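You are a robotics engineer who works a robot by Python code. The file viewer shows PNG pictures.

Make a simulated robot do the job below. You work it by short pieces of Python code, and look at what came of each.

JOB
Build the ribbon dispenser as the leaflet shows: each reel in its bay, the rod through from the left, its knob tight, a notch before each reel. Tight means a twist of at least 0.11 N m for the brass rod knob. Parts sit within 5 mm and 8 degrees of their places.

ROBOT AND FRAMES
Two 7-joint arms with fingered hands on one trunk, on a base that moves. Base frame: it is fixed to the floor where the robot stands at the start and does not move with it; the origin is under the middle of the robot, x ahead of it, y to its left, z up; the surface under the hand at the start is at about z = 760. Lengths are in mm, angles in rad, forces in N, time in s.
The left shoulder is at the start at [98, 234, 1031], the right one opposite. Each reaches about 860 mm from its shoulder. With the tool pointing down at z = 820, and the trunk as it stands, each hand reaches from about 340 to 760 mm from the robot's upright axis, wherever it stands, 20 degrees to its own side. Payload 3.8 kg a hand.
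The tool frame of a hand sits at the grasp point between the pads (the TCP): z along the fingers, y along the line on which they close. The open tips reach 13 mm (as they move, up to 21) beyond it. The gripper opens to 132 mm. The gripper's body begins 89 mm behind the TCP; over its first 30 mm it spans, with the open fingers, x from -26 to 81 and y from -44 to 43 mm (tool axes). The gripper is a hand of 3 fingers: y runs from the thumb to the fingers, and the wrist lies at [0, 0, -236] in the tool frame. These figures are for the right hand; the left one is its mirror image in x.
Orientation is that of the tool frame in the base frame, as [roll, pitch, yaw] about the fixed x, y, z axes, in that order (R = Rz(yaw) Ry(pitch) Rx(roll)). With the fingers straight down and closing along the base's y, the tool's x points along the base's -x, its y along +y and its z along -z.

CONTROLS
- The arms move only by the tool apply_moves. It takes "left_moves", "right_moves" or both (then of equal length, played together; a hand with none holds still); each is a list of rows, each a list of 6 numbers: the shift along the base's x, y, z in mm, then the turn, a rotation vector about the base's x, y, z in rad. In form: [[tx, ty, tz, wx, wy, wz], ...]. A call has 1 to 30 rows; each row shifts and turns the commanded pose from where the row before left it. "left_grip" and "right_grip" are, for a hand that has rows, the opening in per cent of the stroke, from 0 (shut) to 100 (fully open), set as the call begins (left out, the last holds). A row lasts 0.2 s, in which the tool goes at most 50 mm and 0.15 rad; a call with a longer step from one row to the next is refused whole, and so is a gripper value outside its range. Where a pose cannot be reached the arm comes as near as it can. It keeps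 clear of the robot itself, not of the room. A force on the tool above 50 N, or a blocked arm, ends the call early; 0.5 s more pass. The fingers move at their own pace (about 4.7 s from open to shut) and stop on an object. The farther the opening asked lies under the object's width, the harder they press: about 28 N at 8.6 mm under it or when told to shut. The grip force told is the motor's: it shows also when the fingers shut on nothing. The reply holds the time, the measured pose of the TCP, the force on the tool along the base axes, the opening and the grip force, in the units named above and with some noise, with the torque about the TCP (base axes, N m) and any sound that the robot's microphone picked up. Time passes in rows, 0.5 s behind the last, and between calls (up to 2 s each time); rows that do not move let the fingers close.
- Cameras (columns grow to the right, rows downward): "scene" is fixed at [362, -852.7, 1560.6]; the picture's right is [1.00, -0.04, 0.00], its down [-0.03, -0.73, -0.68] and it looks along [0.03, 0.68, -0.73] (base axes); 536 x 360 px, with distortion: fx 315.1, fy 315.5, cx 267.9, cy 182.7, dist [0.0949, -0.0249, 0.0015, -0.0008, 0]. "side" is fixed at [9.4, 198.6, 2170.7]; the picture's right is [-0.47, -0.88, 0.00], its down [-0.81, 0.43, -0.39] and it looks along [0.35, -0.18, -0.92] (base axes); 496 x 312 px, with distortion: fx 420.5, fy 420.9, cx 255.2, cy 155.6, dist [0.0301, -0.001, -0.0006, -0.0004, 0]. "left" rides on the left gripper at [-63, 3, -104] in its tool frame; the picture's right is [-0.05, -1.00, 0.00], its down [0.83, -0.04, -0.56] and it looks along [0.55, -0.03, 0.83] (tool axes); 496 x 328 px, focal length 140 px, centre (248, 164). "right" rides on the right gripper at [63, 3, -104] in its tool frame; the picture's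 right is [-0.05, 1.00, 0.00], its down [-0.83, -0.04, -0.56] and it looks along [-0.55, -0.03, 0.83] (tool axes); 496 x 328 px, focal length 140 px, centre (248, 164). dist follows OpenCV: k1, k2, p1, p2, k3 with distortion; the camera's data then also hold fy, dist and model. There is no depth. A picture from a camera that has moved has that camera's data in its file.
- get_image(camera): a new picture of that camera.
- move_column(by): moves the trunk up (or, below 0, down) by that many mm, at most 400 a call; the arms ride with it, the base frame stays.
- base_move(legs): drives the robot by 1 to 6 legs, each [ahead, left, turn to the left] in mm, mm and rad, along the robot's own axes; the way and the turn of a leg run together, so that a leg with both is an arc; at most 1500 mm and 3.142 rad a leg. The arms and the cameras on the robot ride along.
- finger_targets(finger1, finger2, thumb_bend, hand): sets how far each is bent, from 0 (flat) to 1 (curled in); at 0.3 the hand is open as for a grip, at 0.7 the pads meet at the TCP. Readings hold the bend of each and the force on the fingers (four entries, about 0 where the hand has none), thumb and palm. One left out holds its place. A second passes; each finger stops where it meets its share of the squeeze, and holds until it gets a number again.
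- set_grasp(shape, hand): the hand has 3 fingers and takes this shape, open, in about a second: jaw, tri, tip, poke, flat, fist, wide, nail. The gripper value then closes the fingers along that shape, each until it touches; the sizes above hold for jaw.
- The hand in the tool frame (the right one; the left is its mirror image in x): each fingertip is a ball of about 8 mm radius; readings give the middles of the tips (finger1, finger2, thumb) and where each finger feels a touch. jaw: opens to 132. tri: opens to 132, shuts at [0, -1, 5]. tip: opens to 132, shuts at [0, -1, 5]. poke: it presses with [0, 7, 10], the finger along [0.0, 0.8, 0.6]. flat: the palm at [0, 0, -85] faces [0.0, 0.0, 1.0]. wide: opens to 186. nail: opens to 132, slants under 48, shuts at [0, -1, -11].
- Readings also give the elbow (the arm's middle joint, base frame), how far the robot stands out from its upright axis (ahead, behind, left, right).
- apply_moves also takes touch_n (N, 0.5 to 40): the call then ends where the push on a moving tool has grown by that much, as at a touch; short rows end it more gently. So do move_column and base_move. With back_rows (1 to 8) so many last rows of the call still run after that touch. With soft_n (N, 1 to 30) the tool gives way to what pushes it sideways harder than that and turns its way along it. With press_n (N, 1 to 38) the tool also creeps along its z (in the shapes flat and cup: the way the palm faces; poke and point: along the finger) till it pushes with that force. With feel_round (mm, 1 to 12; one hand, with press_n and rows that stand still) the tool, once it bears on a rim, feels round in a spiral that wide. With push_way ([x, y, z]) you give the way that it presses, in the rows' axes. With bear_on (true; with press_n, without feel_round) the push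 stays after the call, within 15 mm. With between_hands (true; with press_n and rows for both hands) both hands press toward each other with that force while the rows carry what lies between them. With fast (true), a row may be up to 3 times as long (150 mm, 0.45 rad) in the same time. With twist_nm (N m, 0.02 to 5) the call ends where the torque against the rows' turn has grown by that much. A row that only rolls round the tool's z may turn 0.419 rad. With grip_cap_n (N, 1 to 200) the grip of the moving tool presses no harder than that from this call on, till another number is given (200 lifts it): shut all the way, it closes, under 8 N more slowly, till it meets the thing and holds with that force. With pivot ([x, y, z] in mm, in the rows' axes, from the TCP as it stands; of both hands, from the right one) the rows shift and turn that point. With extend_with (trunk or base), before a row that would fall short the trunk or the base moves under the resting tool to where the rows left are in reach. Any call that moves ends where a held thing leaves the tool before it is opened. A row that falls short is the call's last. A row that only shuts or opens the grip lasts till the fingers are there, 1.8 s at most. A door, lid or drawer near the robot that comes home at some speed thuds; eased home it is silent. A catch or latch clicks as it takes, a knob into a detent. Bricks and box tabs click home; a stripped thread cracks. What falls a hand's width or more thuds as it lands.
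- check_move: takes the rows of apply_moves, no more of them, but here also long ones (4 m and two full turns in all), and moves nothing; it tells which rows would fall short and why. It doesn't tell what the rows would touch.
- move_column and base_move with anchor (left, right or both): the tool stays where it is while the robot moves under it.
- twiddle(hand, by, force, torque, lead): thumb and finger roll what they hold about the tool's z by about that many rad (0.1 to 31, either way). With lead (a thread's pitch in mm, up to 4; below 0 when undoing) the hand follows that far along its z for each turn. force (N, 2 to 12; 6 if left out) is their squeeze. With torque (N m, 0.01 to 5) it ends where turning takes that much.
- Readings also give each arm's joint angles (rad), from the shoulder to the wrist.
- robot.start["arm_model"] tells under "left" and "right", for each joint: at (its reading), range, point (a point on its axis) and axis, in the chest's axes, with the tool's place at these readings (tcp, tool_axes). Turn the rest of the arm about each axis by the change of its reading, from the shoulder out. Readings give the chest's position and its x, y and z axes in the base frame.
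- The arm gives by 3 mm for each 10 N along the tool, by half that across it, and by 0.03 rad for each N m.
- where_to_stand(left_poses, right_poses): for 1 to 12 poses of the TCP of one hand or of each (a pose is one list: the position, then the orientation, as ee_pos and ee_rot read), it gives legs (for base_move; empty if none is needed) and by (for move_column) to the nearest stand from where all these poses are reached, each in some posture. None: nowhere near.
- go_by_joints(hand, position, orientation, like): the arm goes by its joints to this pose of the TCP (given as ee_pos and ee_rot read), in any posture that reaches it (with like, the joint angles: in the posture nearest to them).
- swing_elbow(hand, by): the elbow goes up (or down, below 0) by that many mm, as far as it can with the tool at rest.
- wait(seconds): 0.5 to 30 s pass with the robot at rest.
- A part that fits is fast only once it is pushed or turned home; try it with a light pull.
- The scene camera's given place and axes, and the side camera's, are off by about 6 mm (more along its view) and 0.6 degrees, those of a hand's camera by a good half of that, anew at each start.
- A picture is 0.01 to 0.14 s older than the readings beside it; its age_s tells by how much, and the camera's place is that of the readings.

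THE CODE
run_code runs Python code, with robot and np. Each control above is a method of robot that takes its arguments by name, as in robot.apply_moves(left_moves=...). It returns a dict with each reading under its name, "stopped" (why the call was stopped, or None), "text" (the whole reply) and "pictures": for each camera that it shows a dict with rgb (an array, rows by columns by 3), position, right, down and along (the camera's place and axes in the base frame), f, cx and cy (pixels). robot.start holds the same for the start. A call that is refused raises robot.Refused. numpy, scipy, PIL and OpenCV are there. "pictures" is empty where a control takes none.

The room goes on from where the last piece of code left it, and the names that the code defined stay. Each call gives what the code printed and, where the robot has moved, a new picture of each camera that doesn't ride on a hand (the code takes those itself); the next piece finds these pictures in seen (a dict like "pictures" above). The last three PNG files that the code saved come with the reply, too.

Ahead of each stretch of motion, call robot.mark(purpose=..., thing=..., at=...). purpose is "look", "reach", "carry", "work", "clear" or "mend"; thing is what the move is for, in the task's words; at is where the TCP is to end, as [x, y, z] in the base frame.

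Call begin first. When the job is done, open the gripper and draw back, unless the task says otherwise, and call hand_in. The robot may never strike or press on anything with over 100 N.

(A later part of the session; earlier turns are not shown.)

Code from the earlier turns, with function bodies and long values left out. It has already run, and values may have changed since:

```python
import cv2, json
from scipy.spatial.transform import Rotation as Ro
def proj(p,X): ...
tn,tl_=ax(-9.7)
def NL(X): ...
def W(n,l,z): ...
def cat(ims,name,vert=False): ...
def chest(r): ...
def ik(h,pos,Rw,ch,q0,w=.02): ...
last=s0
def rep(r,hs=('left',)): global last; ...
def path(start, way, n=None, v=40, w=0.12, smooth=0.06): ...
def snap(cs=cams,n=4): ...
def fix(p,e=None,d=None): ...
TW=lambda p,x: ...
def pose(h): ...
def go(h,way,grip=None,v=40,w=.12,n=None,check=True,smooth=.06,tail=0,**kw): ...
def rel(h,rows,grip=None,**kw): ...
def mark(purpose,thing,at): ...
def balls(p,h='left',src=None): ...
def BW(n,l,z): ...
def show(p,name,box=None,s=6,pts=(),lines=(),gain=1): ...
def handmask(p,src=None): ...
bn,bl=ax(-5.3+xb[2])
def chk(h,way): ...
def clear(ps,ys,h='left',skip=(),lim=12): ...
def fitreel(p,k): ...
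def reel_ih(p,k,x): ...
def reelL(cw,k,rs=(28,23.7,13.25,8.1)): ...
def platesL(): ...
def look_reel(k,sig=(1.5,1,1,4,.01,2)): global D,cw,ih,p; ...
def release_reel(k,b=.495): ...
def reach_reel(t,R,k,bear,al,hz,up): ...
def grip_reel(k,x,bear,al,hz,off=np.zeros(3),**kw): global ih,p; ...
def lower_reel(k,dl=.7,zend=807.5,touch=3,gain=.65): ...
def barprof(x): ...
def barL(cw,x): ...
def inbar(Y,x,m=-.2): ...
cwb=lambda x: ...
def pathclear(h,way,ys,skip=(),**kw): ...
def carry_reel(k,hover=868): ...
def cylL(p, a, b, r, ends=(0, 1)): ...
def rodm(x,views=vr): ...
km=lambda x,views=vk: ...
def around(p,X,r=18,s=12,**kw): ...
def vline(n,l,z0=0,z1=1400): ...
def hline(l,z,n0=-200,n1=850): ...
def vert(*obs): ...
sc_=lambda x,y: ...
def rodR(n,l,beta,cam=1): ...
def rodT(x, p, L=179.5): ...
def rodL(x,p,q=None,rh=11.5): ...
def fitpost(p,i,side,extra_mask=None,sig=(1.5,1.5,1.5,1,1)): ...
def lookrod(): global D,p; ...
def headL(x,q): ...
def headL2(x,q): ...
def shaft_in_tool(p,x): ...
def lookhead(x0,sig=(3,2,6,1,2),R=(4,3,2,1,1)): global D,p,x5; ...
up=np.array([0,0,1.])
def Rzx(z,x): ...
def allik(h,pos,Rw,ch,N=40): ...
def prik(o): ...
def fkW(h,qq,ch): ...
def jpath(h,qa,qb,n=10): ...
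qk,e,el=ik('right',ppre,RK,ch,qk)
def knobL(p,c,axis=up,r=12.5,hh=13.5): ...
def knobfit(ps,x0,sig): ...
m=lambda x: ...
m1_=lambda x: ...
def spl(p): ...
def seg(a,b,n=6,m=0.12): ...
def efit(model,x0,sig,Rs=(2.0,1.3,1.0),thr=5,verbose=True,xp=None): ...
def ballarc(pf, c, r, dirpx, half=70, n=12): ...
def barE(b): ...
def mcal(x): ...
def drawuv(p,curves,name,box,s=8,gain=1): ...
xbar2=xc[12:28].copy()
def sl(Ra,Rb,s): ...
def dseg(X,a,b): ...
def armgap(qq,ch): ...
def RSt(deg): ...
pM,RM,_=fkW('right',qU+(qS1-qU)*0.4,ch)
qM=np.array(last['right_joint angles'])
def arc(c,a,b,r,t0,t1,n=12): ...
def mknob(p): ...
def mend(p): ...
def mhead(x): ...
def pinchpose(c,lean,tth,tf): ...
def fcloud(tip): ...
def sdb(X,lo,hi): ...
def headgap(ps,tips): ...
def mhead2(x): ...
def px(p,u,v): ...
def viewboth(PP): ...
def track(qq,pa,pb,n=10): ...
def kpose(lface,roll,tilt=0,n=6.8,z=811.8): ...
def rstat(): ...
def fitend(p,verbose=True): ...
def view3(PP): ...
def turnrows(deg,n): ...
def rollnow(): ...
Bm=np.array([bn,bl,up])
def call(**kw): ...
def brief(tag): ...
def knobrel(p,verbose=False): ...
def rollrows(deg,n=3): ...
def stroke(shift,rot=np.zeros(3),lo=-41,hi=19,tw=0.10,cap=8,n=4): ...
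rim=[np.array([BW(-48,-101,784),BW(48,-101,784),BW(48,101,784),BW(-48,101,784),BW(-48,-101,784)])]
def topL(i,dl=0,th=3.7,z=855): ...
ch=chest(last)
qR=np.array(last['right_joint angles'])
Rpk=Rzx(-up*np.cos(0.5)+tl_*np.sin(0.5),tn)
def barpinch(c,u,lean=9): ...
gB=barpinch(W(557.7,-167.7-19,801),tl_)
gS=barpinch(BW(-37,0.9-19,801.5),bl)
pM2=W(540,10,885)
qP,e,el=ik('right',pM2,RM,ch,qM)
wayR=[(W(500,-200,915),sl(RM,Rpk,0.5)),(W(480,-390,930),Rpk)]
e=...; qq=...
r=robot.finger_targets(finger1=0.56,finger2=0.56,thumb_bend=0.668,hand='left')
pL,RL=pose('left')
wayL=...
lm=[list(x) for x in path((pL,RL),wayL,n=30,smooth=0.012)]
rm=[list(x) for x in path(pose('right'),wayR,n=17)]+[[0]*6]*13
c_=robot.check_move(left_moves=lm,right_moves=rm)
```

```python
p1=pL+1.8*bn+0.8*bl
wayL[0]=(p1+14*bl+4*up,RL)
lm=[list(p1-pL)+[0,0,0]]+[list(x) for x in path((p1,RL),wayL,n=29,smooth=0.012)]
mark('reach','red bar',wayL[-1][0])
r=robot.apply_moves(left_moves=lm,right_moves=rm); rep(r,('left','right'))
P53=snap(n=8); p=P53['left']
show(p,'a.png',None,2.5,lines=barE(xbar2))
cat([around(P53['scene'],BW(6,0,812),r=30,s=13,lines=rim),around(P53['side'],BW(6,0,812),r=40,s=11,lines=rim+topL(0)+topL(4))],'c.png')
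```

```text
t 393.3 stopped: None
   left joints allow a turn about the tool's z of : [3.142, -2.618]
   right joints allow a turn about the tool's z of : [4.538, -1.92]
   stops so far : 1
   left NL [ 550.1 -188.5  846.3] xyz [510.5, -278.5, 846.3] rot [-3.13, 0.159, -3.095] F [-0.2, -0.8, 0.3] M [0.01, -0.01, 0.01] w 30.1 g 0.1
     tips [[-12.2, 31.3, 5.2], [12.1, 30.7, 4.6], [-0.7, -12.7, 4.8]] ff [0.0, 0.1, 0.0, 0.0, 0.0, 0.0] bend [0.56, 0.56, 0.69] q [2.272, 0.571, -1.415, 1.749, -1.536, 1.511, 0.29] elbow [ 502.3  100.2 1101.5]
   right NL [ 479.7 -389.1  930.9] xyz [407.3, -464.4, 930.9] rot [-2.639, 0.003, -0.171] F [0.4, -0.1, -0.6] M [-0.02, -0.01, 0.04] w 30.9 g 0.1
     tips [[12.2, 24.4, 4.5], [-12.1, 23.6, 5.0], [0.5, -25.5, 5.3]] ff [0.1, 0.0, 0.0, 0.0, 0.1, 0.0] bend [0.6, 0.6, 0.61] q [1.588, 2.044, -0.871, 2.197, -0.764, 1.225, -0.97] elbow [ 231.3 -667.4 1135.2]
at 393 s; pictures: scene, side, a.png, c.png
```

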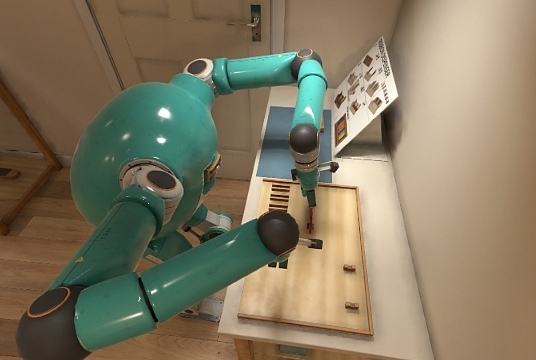

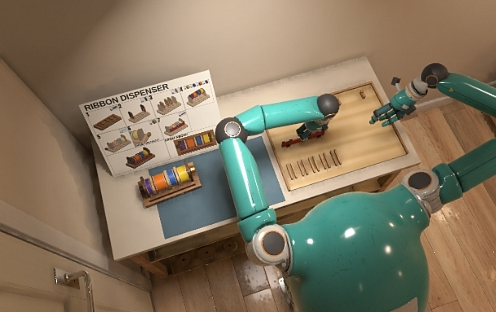

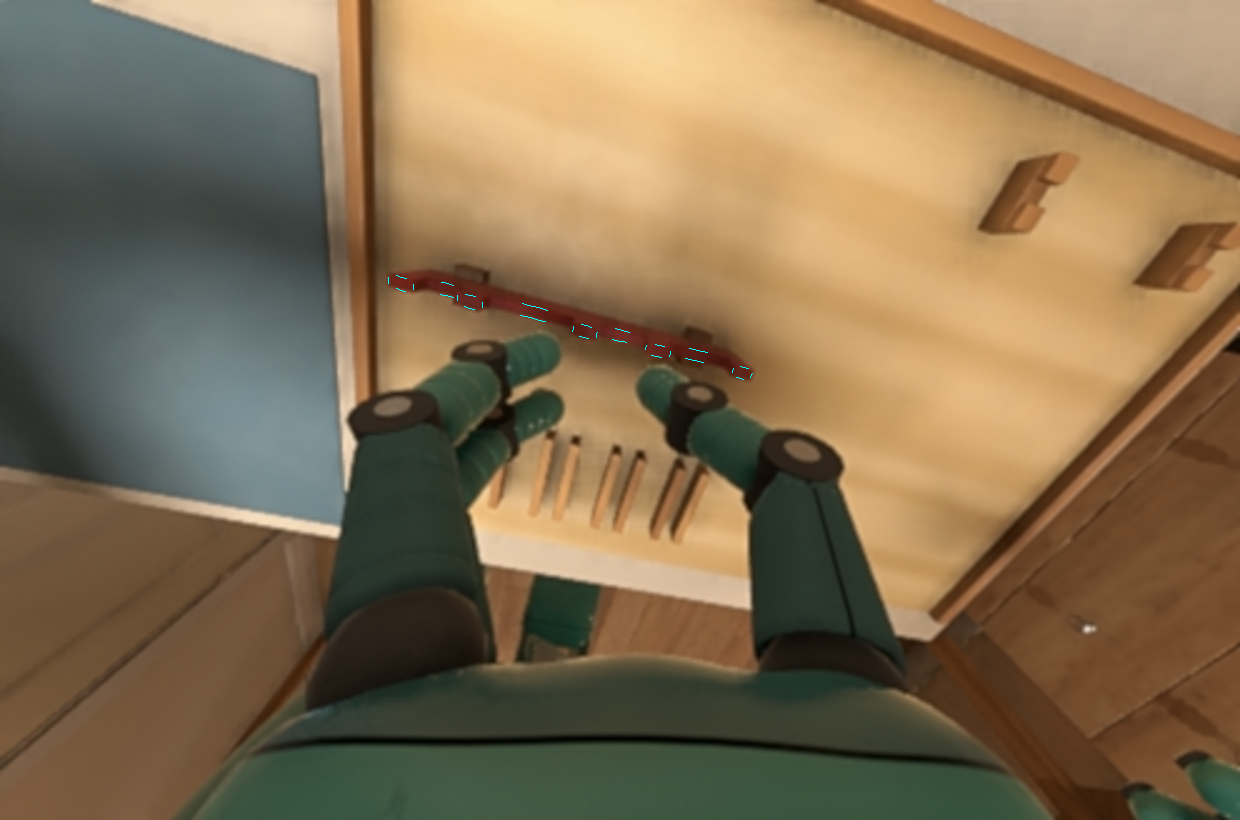

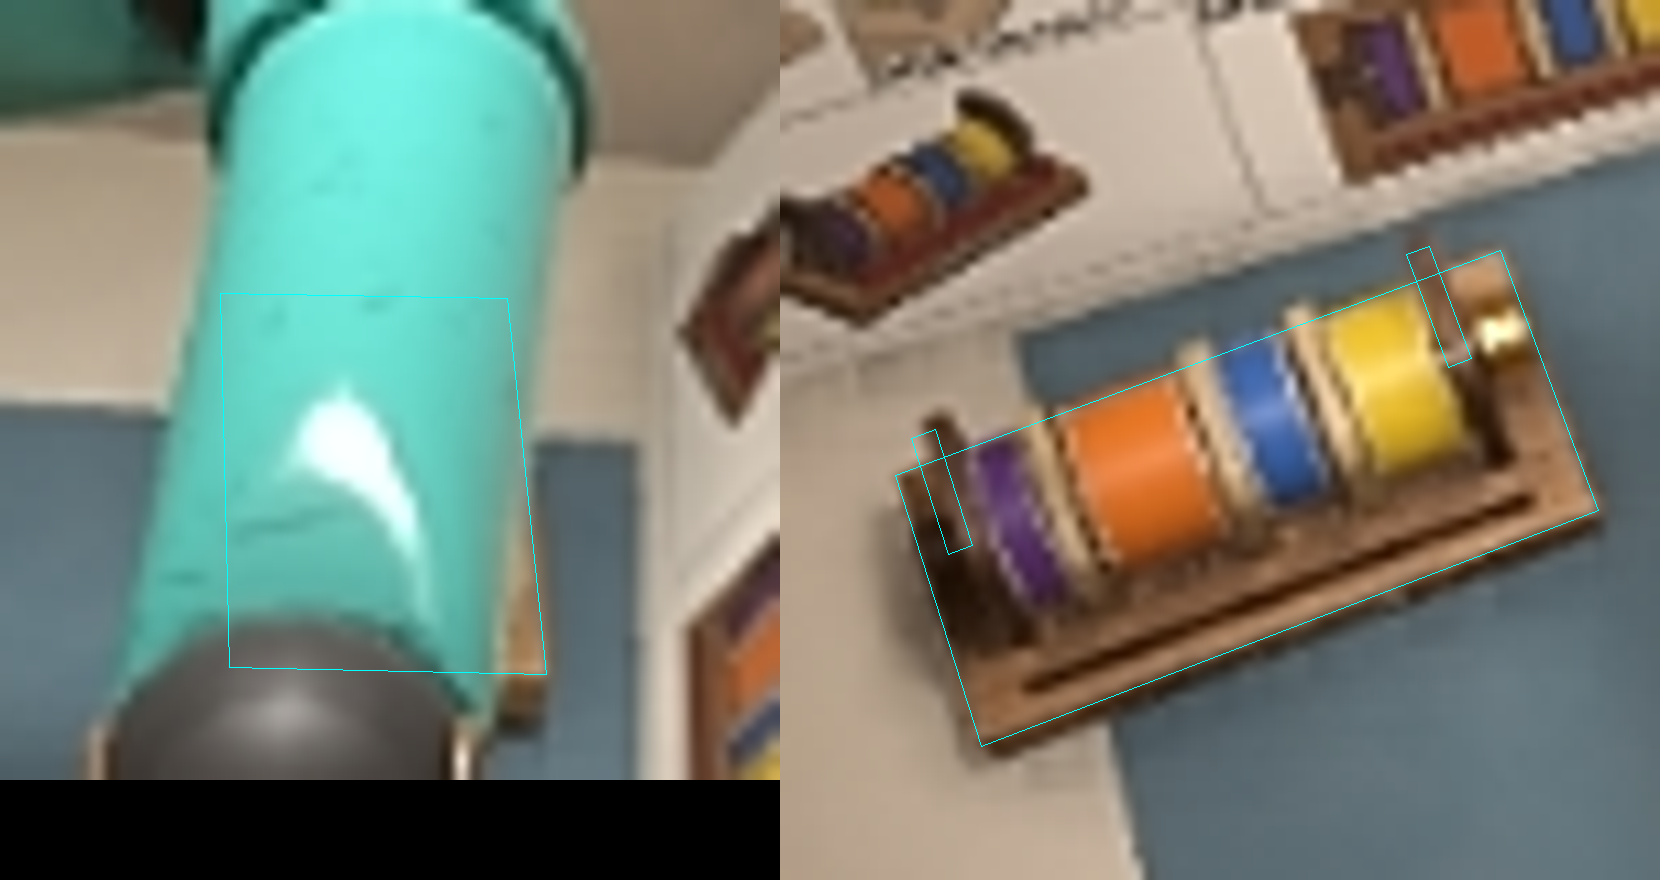

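```python
EB=np.array([82.8,72.8,54.5,43.9,3.9,-7.0,-30.6,-41.9,-73.0,-82.8]); HB=37.0; NB=25.0; TB=2.75
def barframe(O,Rf,x):
    # Rf columns: n,l,up ; x: dn,dl,dz,yaw,roll(top toward +n),pitch(left end up) ; origin at the foot's middle
    R_=Rf@Ro.from_rotvec(np.radians([x[5],x[4],x[3]])).as_matrix(); return O+Rf@np.array(x[:3]),R_
def baredges(holders=False):
    A=lambda *a:np.array(a,float); Ls=[]
    for a,b in ([(-55,55),(72,82),(-82,-72)] if holders else [(-82,0),(0,82)]): Ls.append(seg(A(TB,a,0),A(TB,b,0),max(3,int((b-a)/5)),0.1))
    for i in range(5): Ls.append(seg(A(-TB,EB[2*i],HB),A(-TB,EB[2*i+1],HB),3,0.3))
    for i in (1,2,3): Ls.append(seg(A(-TB,EB[2*i+1],NB),A(-TB,EB[2*i+2],NB),4,0.33))
    for i in (0,9): Ls.append(seg(A(-TB,EB[i],HB),A(TB,EB[i],HB),3,0.3))
    return Ls
def barwire():
    pr=[(EB[0],0)]
    for i in range(5):
        pr+=[(EB[2*i],HB),(EB[2*i+1],HB)]
        if i<4: pr+=[(EB[2*i+1],NB),(EB[2*i+2],NB)]
    pr+=[(EB[9],0),(EB[0],0)]
    return [np.array([(s*TB,l_,z_) for l_,z_ in pr]) for s in (-1,1)]
def greenmask(p):
    I=np.asarray(p['rgb'],float); m=((I[...,1]>I[...,0]*1.08)&(I[...,1]>I[...,2]*1.12)).astype('uint8')
    return cv2.dilate(m,np.ones((5,5),'uint8'))
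def fitbar(p,O,Rf,x0,sig,holders=False,Rs=(2.5,1.5,1.0)):
    pf=fix(p); mk=np.maximum(handmask(p),greenmask(p)); E=baredges(holders)
    def m(x):
        o,R_=barframe(O,Rf,x); out=[]
        for L_ in E:
            uv=proj(pf,o+L_@R_.T); ui=np.clip(uv.round().astype(int),0,[495,327]); out.append((p,uv,mk[ui[:,1],ui[:,0]]==0))
        return out
    x=efit(m,x0,sig,Rs=Rs); o,R_=barframe(O,Rf,x)
    return x,[proj(pf,o+L_@R_.T) for L_ in barwire()],[c[1][c[2]] for c in m(x) if c[2].sum()>1]
RTf=np.column_stack([tn,tl_,up]); OB=W(557.7,-167.5,768)
xB1,w_,e_=fitbar(p,OB,RTf,np.zeros(6),[2,2,0.7,1,1.5,0.1],True)
cat([drawuv(p,w_,None,(145,95,315,165),10,1.3),drawuv(p,e_,None,(145,95,315,165),10,1.3)],'a.png',vert=True)
print(NL(p['tcp']),NL(gB[0]))
```

```text
fit [ 0.19 -0.04  0.84  0.05 -0.38  0.  ] 
 sd [0.09 0.14 0.25 0.07 0.2  0.1 ] n 58 med 0.33
[ 549.4 -188.6  845.9] [ 551.4 -188.8  804.6]
at 393 s; pictures: a.png
```

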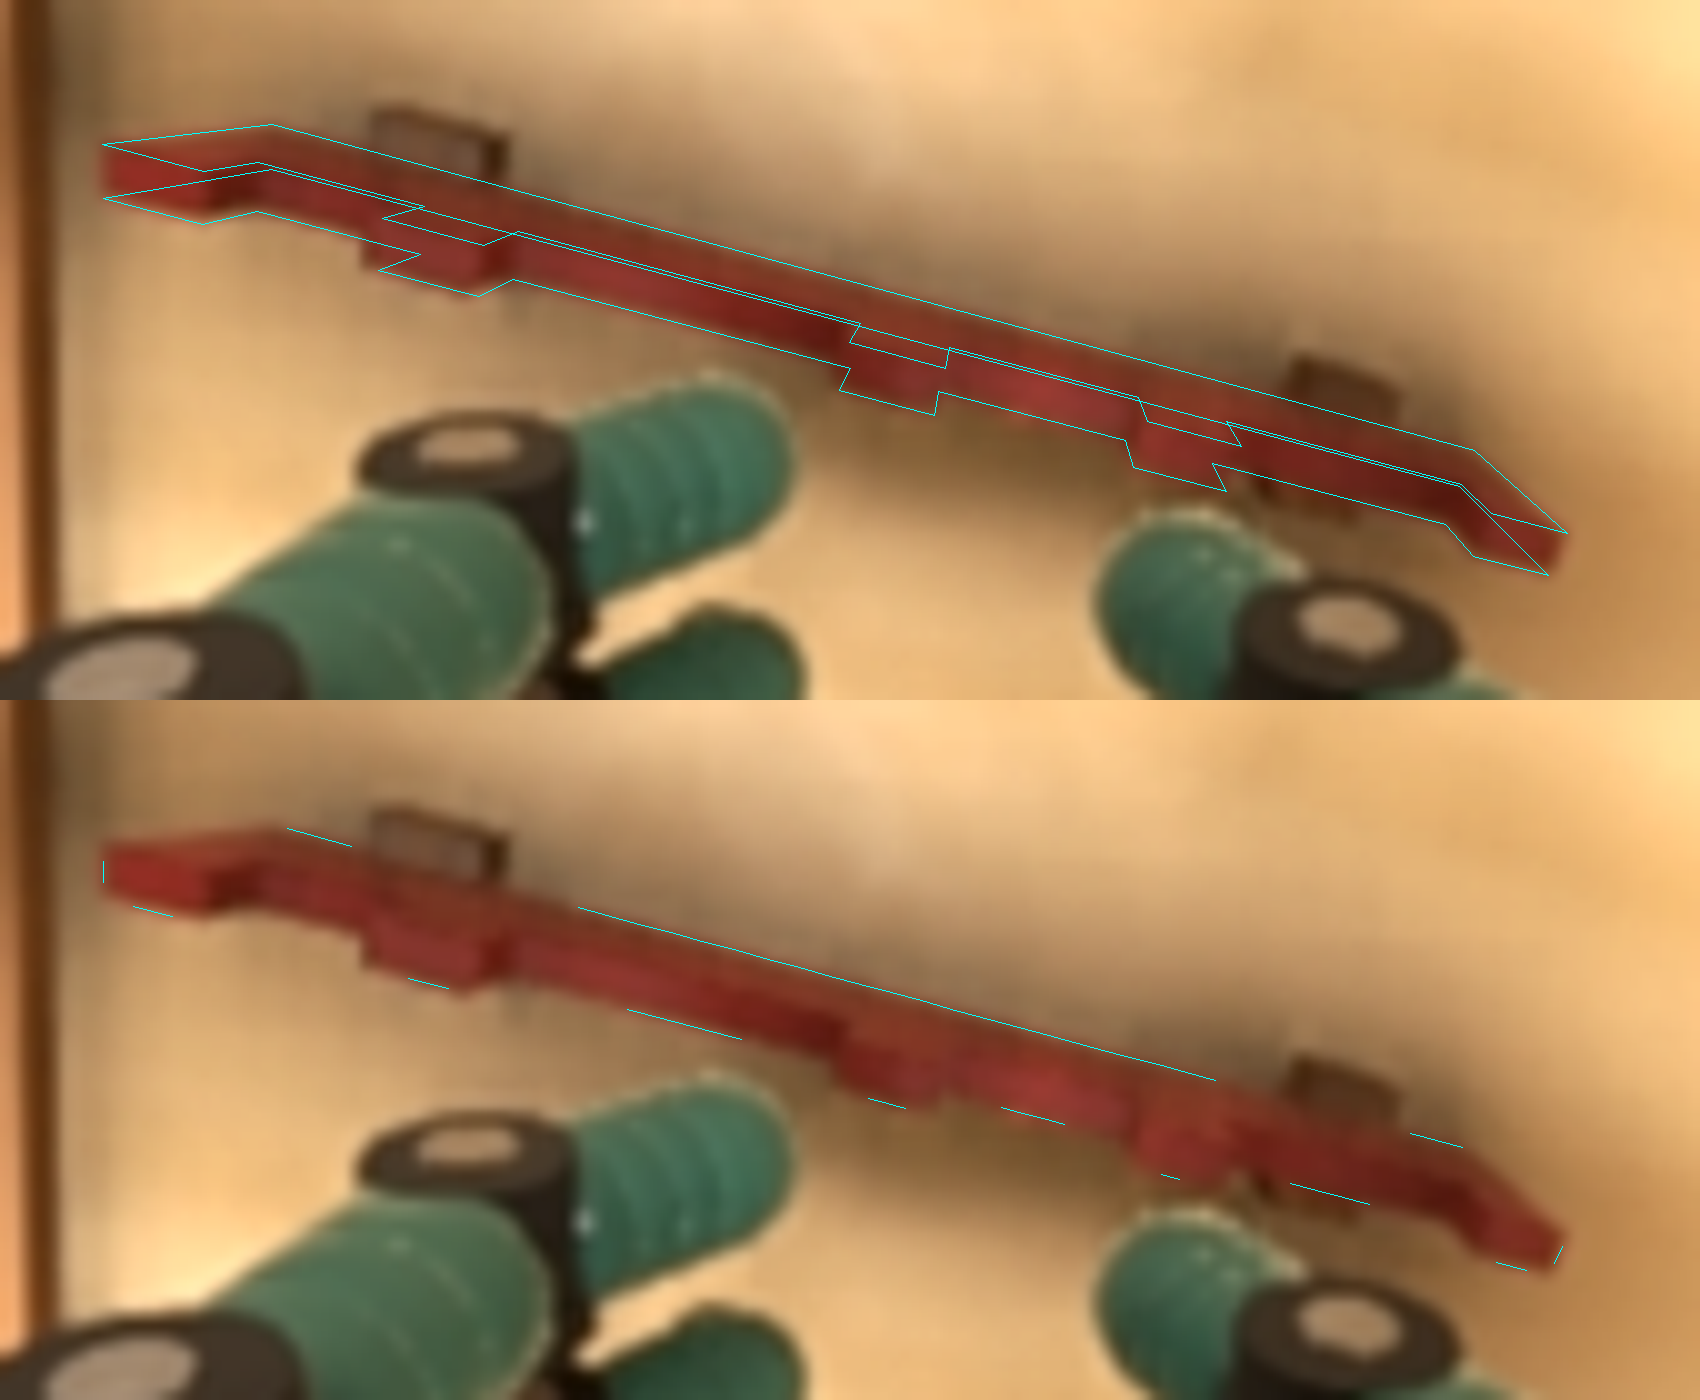

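```python
mark('reach','red bar',gB[0])
d_=1.5*tn-0.3*tl_
dz=[2,3,3.5,3.5,3.5,3.5,3.5,3.5,3.5,3,2.5,2,1.5,1,0.8,0.8]
rows=[list(-z*up+(d_/8 if i<8 else 0))+[0,0,0] for i,z in enumerate(dz)]
r=rel('left',rows,grip=41,touch_n=2.2)
P54=snap(['left'],n=8); p=P54['left']
xB2,w_,e_=fitbar(p,OB,RTf,xB1,[2,2,1,1,0.7,0.1],True)
o,R_=barframe(OB,RTf,xB2)
print('balls in bar frame',[(R_.T@(TW(p,np.array(t))-o)).round(1) for t in last['left_fingertips']])
print('closed',[(R_.T@(TW(p,np.array(t))-o)).round(1) for t in [(-11.9,29.4,5.2),(0.1,-27.8,4.0)]])
drawuv(p,w_+[proj(fix(p),b) for b in balls(p)],'a.png',(110,105,330,195),8,1.3)
```

```text
t 396.5 stopped: stopped in row 13 (left hand): the force on the tool changed by as much as was asked; the commanded pose now lies on the row's line, as far along as the tool got
   left_touch : [None, None, [4.9, -39.9, 14.0]]
   left joints allow a turn about the tool's z of : [3.142, -2.618]
   stops so far : 1
   stopped in row 13 (left hand) : the force on the tool changed by as much as was asked; the commanded pose now lies on the row's line, as far along as the tool got
   left NL [ 552.6 -189.8  807.9] xyz [512.7, -280.2, 807.9] rot [-3.126, 0.159, -3.097] F [0.3, 0.1, 0.7] M [-0.01, -0.01, -0.02] w 53.8 g 0.1
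     tips [[-11.9, 35.1, 5.2], [11.6, 34.7, 4.8], [0.0, -35.7, 3.5]] ff [0.1, 0.0, 0.0, 0.0, 0.5, 0.0] bend [0.54, 0.54, 0.54] q [2.22, 0.552, -1.473, 1.749, -1.599, 1.449, 0.3] elbow [ 504.   104.1 1082.2]
fit [-0.15 -0.59  0.84 -0.18 -0.49 -0.  ] 
 sd [0.22 0.69 0.91 0.09 0.25 0.1 ] n 44 med 0.32
balls in bar frame [array([-0.3, 15.3, 35.5]), array([-22.9,   9.9,  32.4]), array([  3.1, -56.5,  36.3])]
closed [array([ 0.9,  9.7, 35.6]), array([  1.4, -48.8,  35.7])]
at 396 s; pictures: scene, side, a.png
```

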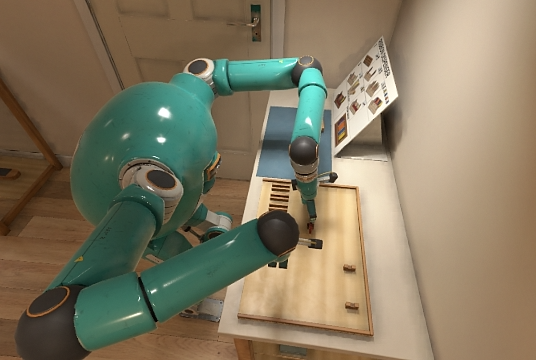

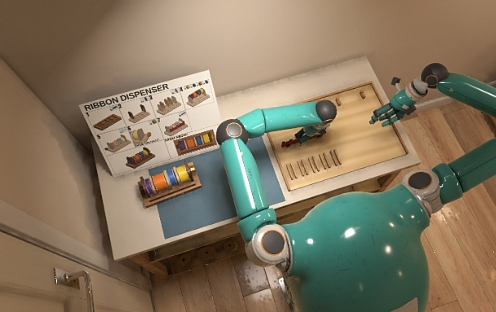

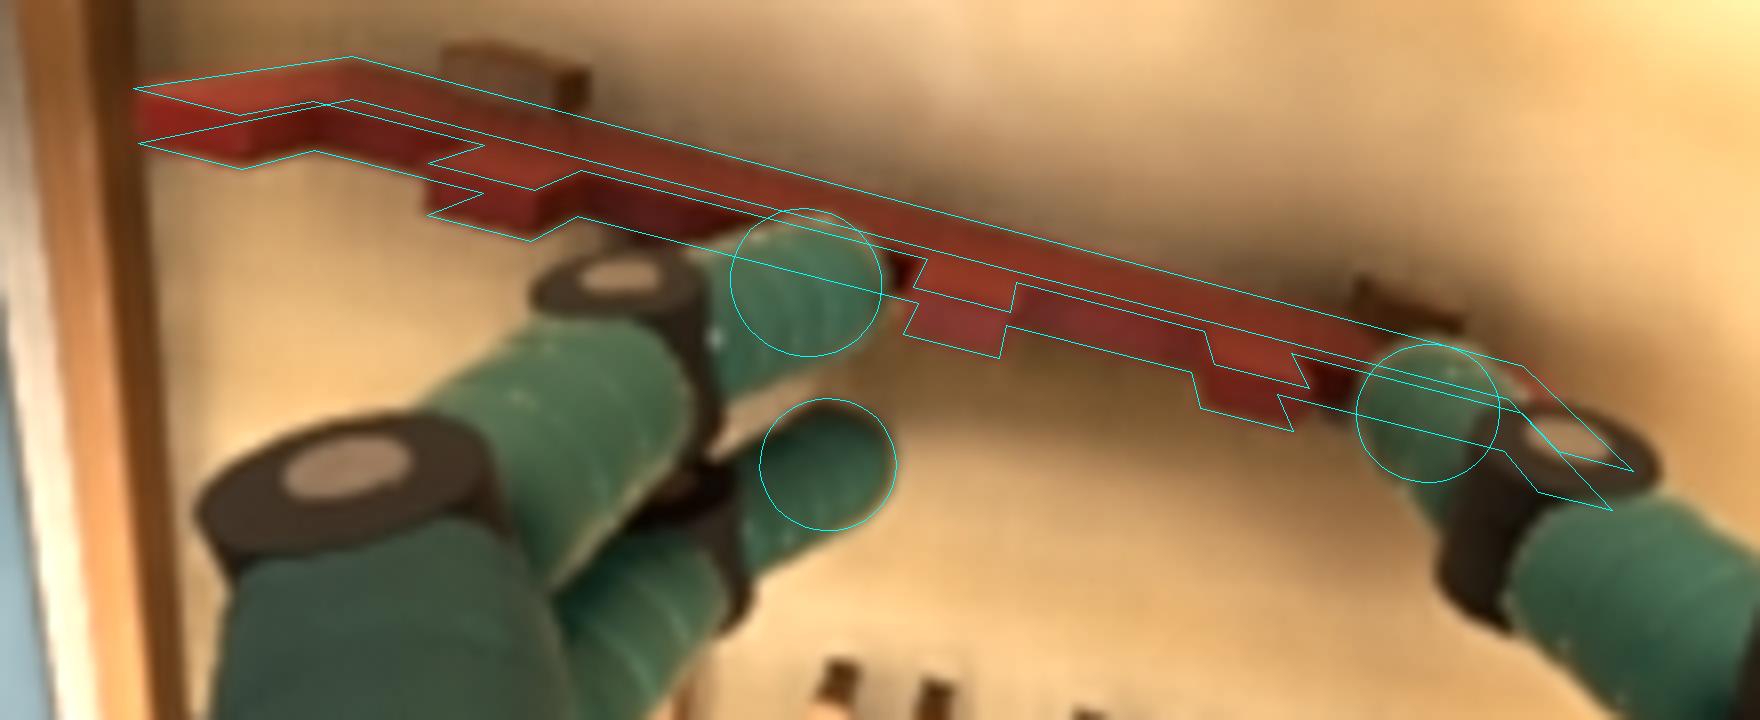

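```python
r=rel('left',[list(-0.9*tn-0.5*up-0.5*tl_)+[0,0,0]]+[[0]*6]*6,grip=0,grip_cap_n=10)
P55=snap(['left'],n=8); p=P55['left']
xB3,w_,e_=fitbar(p,OB,RTf,xB2+[0,1.5,0,0,0,0],[2,3,1,1,1.5,0.3],True)
o,R_=barframe(OB,RTf,xB3)
print('balls in bar frame',[(R_.T@(TW(p,np.array(t))-o)).round(1) for t in last['left_fingertips']])
print('touch',[None if t is None else (R_.T@(TW(p,np.array(t))-o)).round(1) for t in last['left_touch']])
drawuv(p,w_,'a.png',(110,105,330,195),8,1.3)
```

```text
t 398.4 stopped: None
   left_mean force : [0.2, -0.04, 2.7]
   left_touch : [None, None, [3.2, -29.9, 11.6]]
   right_mean force : [-0.14, -0.09, -0.02]
   left joints allow a turn about the tool's z of : [3.142, -2.618]
   stops so far : 1
   left NL [ 551.1 -188.9  808.4] xyz [511.4, -279.1, 808.4] rot [-3.124, 0.159, -3.097] F [-0.2, -0.5, 3.2] M [-0.08, 0.01, -0.03] w 32.9 g 0.0
     tips [[-12.2, 31.8, 6.3], [11.7, 9.5, 5.0], [0.5, -28.6, 4.2]] ff [0.2, 0.0, 0.0, 0.0, 3.1, 0.1] bend [0.55, 0.69, 0.58] q [2.22, 0.553, -1.473, 1.754, -1.599, 1.449, 0.305] elbow [ 506.8  100.7 1081.8]
fit [-0.05  0.91  0.96 -0.07 -1.94 -0.  ] 
 sd [0.23 3.   0.98 0.11 0.27 0.29] n 44 med 0.33
balls in bar frame [array([ 0.6, 10.9, 34.3]), array([-18. , -15.9,  32.7]), array([  0.8, -50.8,  35.2])]
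touch [None, None, array([ -0.6, -52.5,  27.6])]
at 398 s; pictures: scene, side, a.png
```

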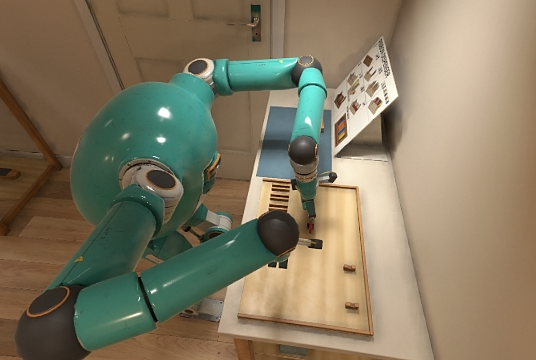

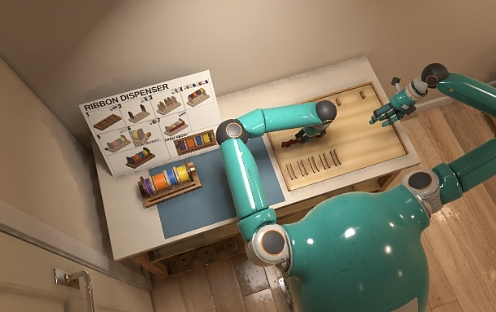

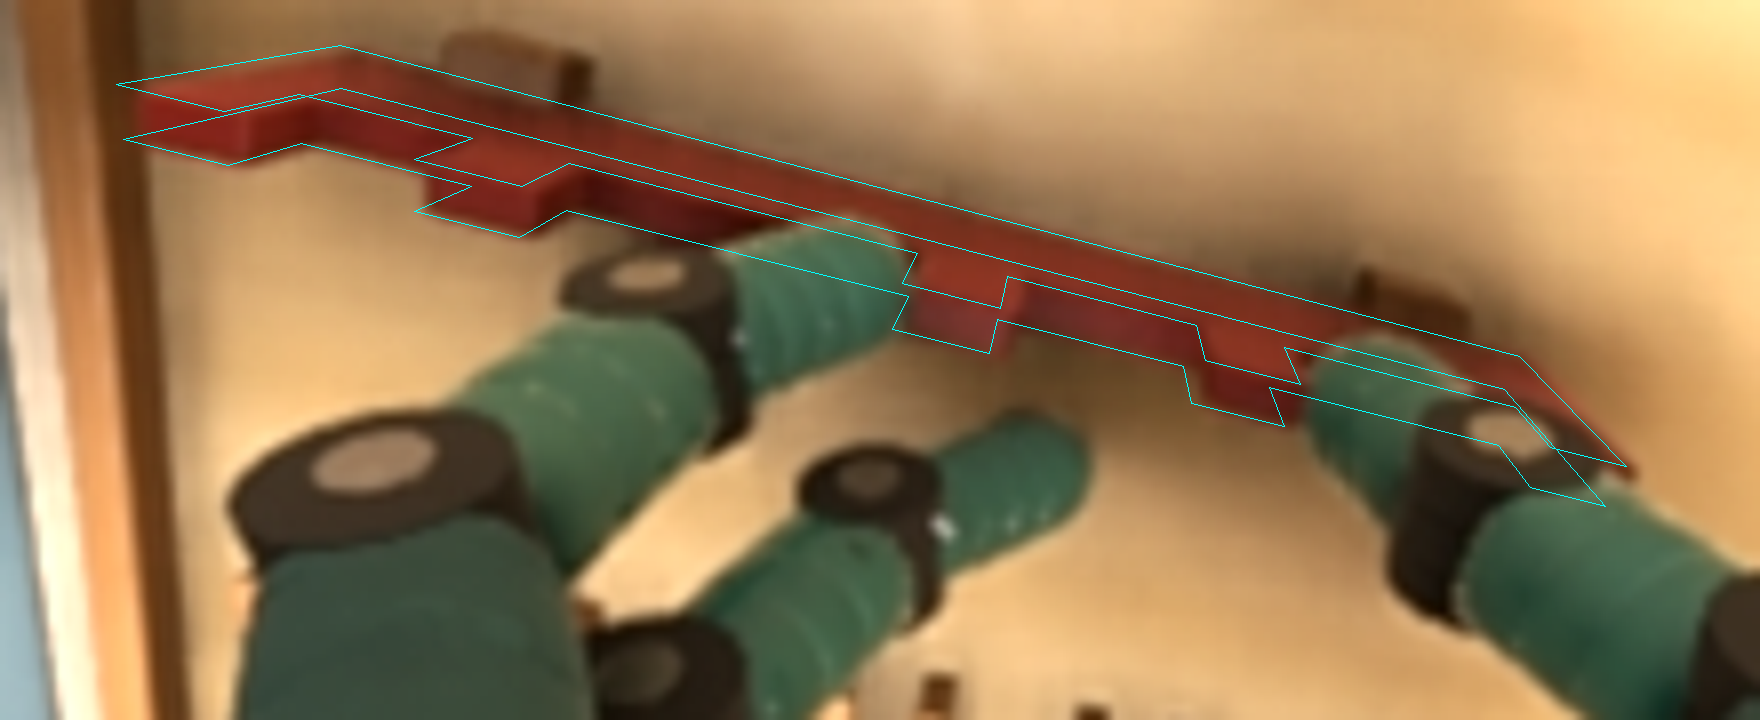

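```python
r=rel('left',[[0]*6]*5)
P55=snap(['left'],n=8); p=P55['left']
xB3,w_,e_=fitbar(p,OB,RTf,xB2,[2,3,1,1,1.5,0.3],True)
o,R_=barframe(OB,RTf,xB3)
print('balls in bar frame',[(R_.T@(TW(p,np.array(t))-o)).round(1) for t in last['left_fingertips']])
print('touch',[None if t is None else (R_.T@(TW(p,np.array(t))-o)).round(1) for t in last['left_touch']])
drawuv(p,w_,'a.png',(110,105,330,195),8,1.3)
```

```text
t 399.5 stopped: None
   left_mean force : [-0.32, -0.56, 1.92]
   left_touch : [[-9.7, 26.2, 4.8], None, [-0.3, -21.9, 6.2]]
   right_mean force : [0.04, 0.03, 0.02]
   left joints allow a turn about the tool's z of : [3.142, -2.618]
   stops so far : 1
   left NL [ 551.1 -189.   808.1] xyz [511.4, -279.2, 808.1] rot [-3.126, 0.159, -3.097] F [-0.5, -0.6, 1.3] M [-0.05, 0.01, 0.0] w 29.9 g 9.8
     tips [[-12.2, 31.8, 4.5], [11.5, 0.9, 2.0], [-0.6, -26.1, 3.1]] ff [6.6, 0.0, 0.0, 0.0, 8.8, 0.0] bend [0.56, 0.74, 0.59] q [2.22, 0.553, -1.473, 1.754, -1.599, 1.449, 0.305] elbow [ 506.8  100.7 1081.8]
fit [ 0.47  0.91  1.2  -0.43 -3.3  -0.04] 
 sd [0.21 0.75 0.96 0.11 0.27 0.29] n 47 med 0.37
balls in bar frame [array([ 0.6, 10.8, 35.6]), array([-15.9, -24.6,  35.7]), array([  1.9, -48.3,  35.9])]
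touch [array([-0.5,  4.8, 35.1]), None, array([  1. , -44.2,  32.8])]
at 400 s; pictures: scene, side, a.png
```

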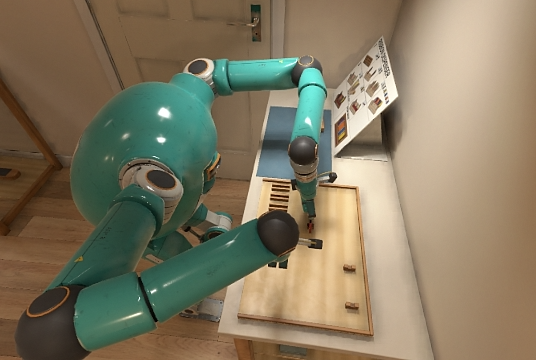

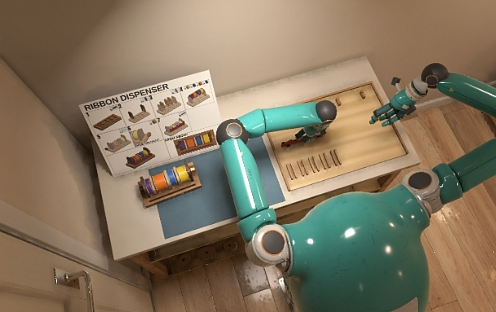

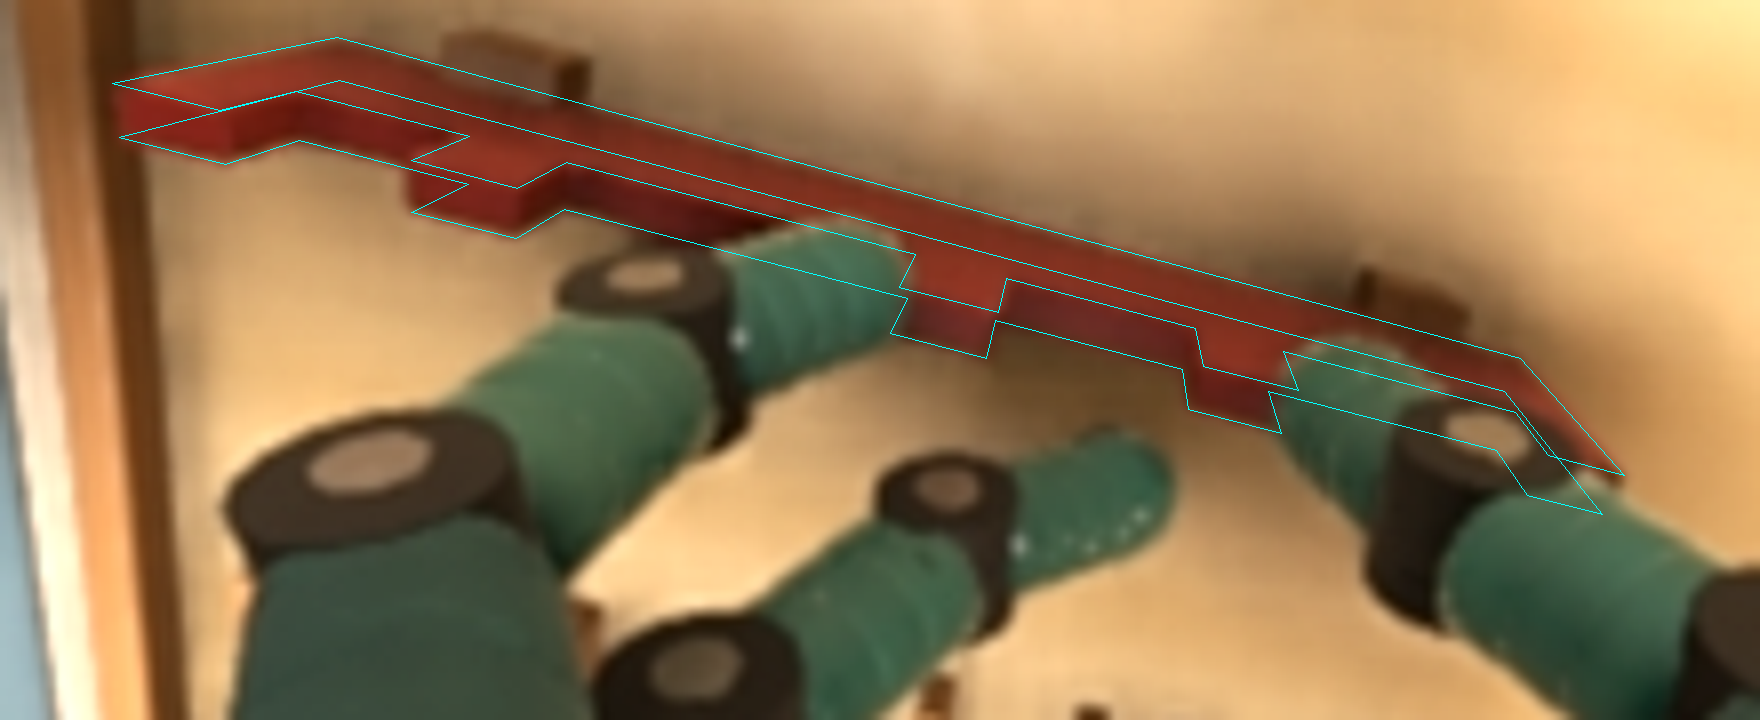

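```python
mark('carry','red bar',gS[0])
r=rel('left',[[0,0,z,0,0,0] for z in (1.5,3,4.5,6,7,8)])
P56=snap(['left','scene'],n=8); p=P56['left']
dz=p['tcp']-P55['left']['tcp']
x0=xB3+np.r_[RTf.T@dz,0,0,0]
xB4,w_,e_=fitbar(p,OB,RTf,x0,[2,2,1,1.5,4,1.5],False,Rs=(3.5,2,1))
o,R_=barframe(OB,RTf,xB4); print(x0.round(2))
print('balls in bar frame',[(R_.T@(TW(p,np.array(t))-o)).round(1) for t in last['left_fingertips']])
print('touch',[None if t is None else (R_.T@(TW(p,np.array(t))-o)).round(1) for t in last['left_touch']])
drawuv(p,w_,'a.png',(110,105,330,195),8,1.3)
```

```text
t 401.1 stopped: None
   left_touch : [[-9.5, 26.6, 5.1], None, [-1.3, -20.1, 4.6]]
   left joints allow a turn about the tool's z of : [3.142, -2.793]
   stops so far : 1
   left NL [ 550.4 -189.8  837.7] xyz [510.6, -279.8, 837.7] rot [-3.128, 0.159, -3.095] F [-0.5, -0.4, 0.0] M [0.01, 0.02, 0.01] w 29.9 g 10.1
     tips [[-12.2, 31.8, 4.5], [11.5, 0.9, 2.0], [-0.6, -26.1, 3.1]] ff [6.7, 0.0, 0.0, 0.1, 7.5, 0.1] bend [0.55, 0.74, 0.59] q [2.262, 0.569, -1.435, 1.751, -1.548, 1.491, 0.291] elbow [ 504.   101.7 1098.9]
fit [ 0.24  0.86 30.98 -0.48 -3.93 -0.19] 
 sd [0.21 0.79 0.93 0.27 0.28 0.82] n 51 med 0.35
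[-0.32  1.16 31.04 -0.43 -3.3  -0.04]
balls in bar frame [array([ 0.5, 11. , 35.8]), array([-16. , -24.4,  35.9]), array([  1.8, -48.1,  35.8])]
touch [array([-1. ,  5.3, 34.9]), None, array([  1.3, -42. ,  34.4])]
at 401 s; pictures: scene, side, a.png
```

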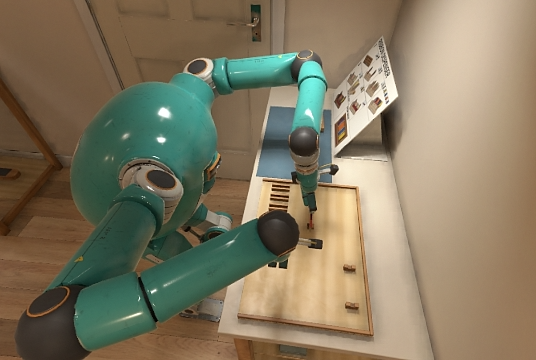

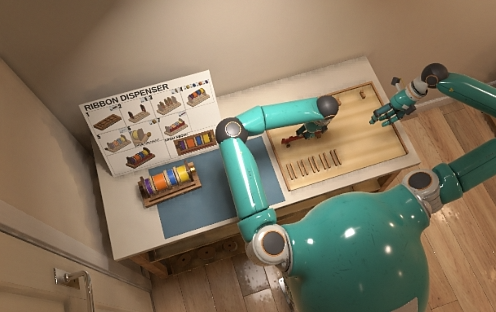

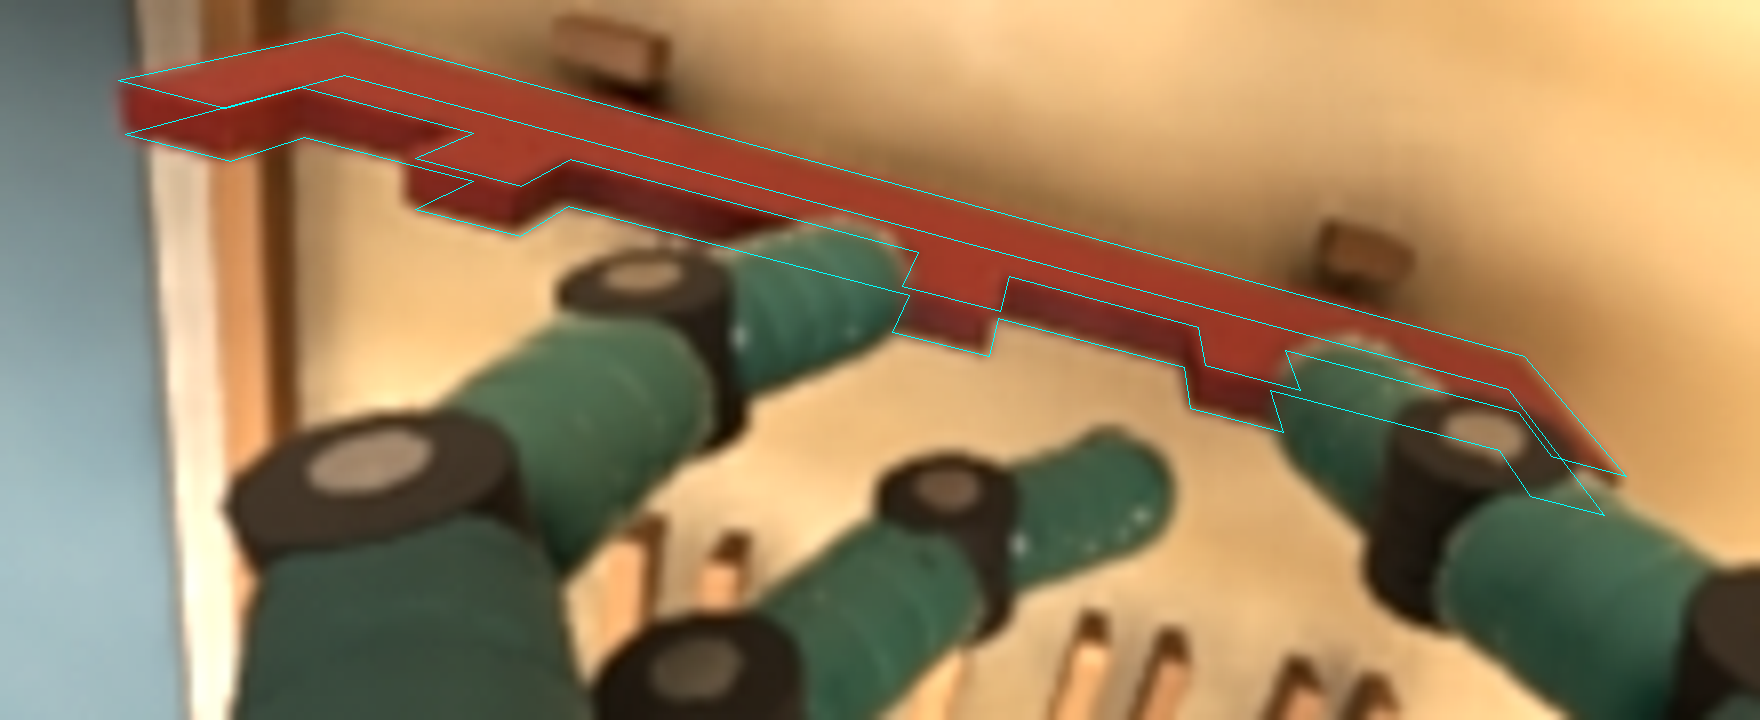

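```python
RBf=np.column_stack([bn,bl,up])
def barin(p,o,R_): return p['R'].T@(o-p['tcp']),p['R'].T@R_
ihB=barin(p,o,R_)
def toolfor(c,Rw,ih):
    Rt_=Rw@ih[1].T; return c-Rt_@ih[0],Rt_
way=[toolfor(W(550,-130,812),sl(R_,RBf,0.15),ihB),toolfor(BW(-55,-190,814),sl(R_,RBf,0.8),ihB),toolfor(BW(-50,-20,806),RBf,ihB),toolfor(BW(-38.5,0.9,794),RBf,ihB)]
ontray=set()
pathclear('left',way,(31.8,1,26),lim=12)
mark('carry','red bar',way[-1][0])
r=go('left',way,v=27,smooth=0.04)
P57=snap(n=8); p=P57['left']
OS=BW(-37,0.9,784)
def barx(p,ih):
    o=p['tcp']+p['R']@ih[0]; Rw=p['R']@ih[1]; a=np.degrees(Ro.from_matrix(RBf.T@Rw).as_rotvec())
    return np.r_[RBf.T@(o-OS),a[2],a[1],a[0]]
x0=barx(p,ihB); print(x0.round(2))
xB5,w_,e_=fitbar(p,OS,RBf,x0,[1,1,0.7,1,2,0.7],False,Rs=(2,1.3,1))
slotL=lambda x:[BW(-37+s*3.35,0.9,784)+np.linspace(-83.4,83.4,30)[:,None]*bl for s in (-1,1)]
cat([drawuv(p,w_+[proj(fix(p),L_) for L_ in slotL(0)],None,(100,70,350,195),7,1.3),drawuv(p,[],None,(100,70,350,195),7,1.6)],'a.png',vert=True)
show(p,'b.png',None,2.5)
```

```text
Traceback (most recent call last):
  File "code147", line 8, in <module>
    pathclear('left',way,(31.8,1,26),lim=12)
    ~~~~~~~~~^^^^^^^^^^^^^^^^^^^^^^^^^^^^^^^
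  File "code52", line 4, in pathclear
    for i,r in enumerate(path((t,R),way,**kw)):
                         ~~~~^^^^^^^^^^^^^^^^
TypeError: path() got an unexpected keyword argument 'lim'
at 401 s; pictures: none, as the robot has not moved
```

```python
pc=pathclear('left',way,(31.8,1,26))
assert all(c[1]>4 for c in pc)
mark('carry','red bar',way[-1][0])
r=go('left',way,v=27,smooth=0.04)
P57=snap(n=8); p=P57['left']
OS=BW(-37,0.9,784)
def barx(p,ih):
    o=p['tcp']+p['R']@ih[0]; Rw=p['R']@ih[1]; a=np.degrees(Ro.from_matrix(RBf.T@Rw).as_rotvec())
    return np.r_[RBf.T@(o-OS),a[2],a[1],a[0]]
x0=barx(p,ihB); print(x0.round(2))
xB5,w_,e_=fitbar(p,OS,RBf,x0,[1,1,0.7,1,2,0.7],False,Rs=(2,1.3,1))
slotL=lambda x:[BW(-37+s*3.35,0.9,784)+np.linspace(-83.4,83.4,30)[:,None]*bl for s in (-1,1)]
cat([drawuv(p,w_+[proj(fix(p),L_) for L_ in slotL(0)],None,(100,70,350,195),7,1.3),drawuv(p,[],None,(100,70,350,195),7,1.6)],'a.png',vert=True)
show(p,'b.png',None,2.5)
```

```text
[(11, 23.1, 'f1', 'plate4'), (12, 16.9, 'th', 'plate4'), (13, 10.7, 'th', 'plate4'), (14, 9.9, 'th', 'plate3')]
t 405.6 stopped: None
   left_touch : [[-10.2, 26.9, 4.5], None, [-1.1, -20.1, 4.4]]
   left joints allow a turn about the tool's z of : [2.094, -3.665]
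   stops so far : 1
   left NL [498.5 309.8 831.9] xyz [543.6, 221.4, 831.9] rot [3.139, 0.091, -3.019] F [-0.4, -0.3, -0.4] M [0.01, 0.0, -0.06] w 29.3 g 9.8
     tips [[-12.2, 31.8, 4.5], [11.5, 0.2, 1.3], [-0.6, -26.1, 3.1]] ff [7.1, 0.0, 0.0, 0.1, 7.5, 0.0] bend [0.56, 0.74, 0.59] q [1.871, 2.028, -1.426, 2.117, -1.419, 1.302, -0.778] elbow [ 203.9  412.8 1120.8]
[-1.31 -1.88  9.07 -0.25  0.07 -0.14]
fit [ 0.95 -1.75  8.98 -0.19 -3.64  0.01] 
 sd [0.19 0.52 0.61 0.23 0.26 0.54] n 48 med 0.26
at 406 s; pictures: scene, side, a.png, b.png
```

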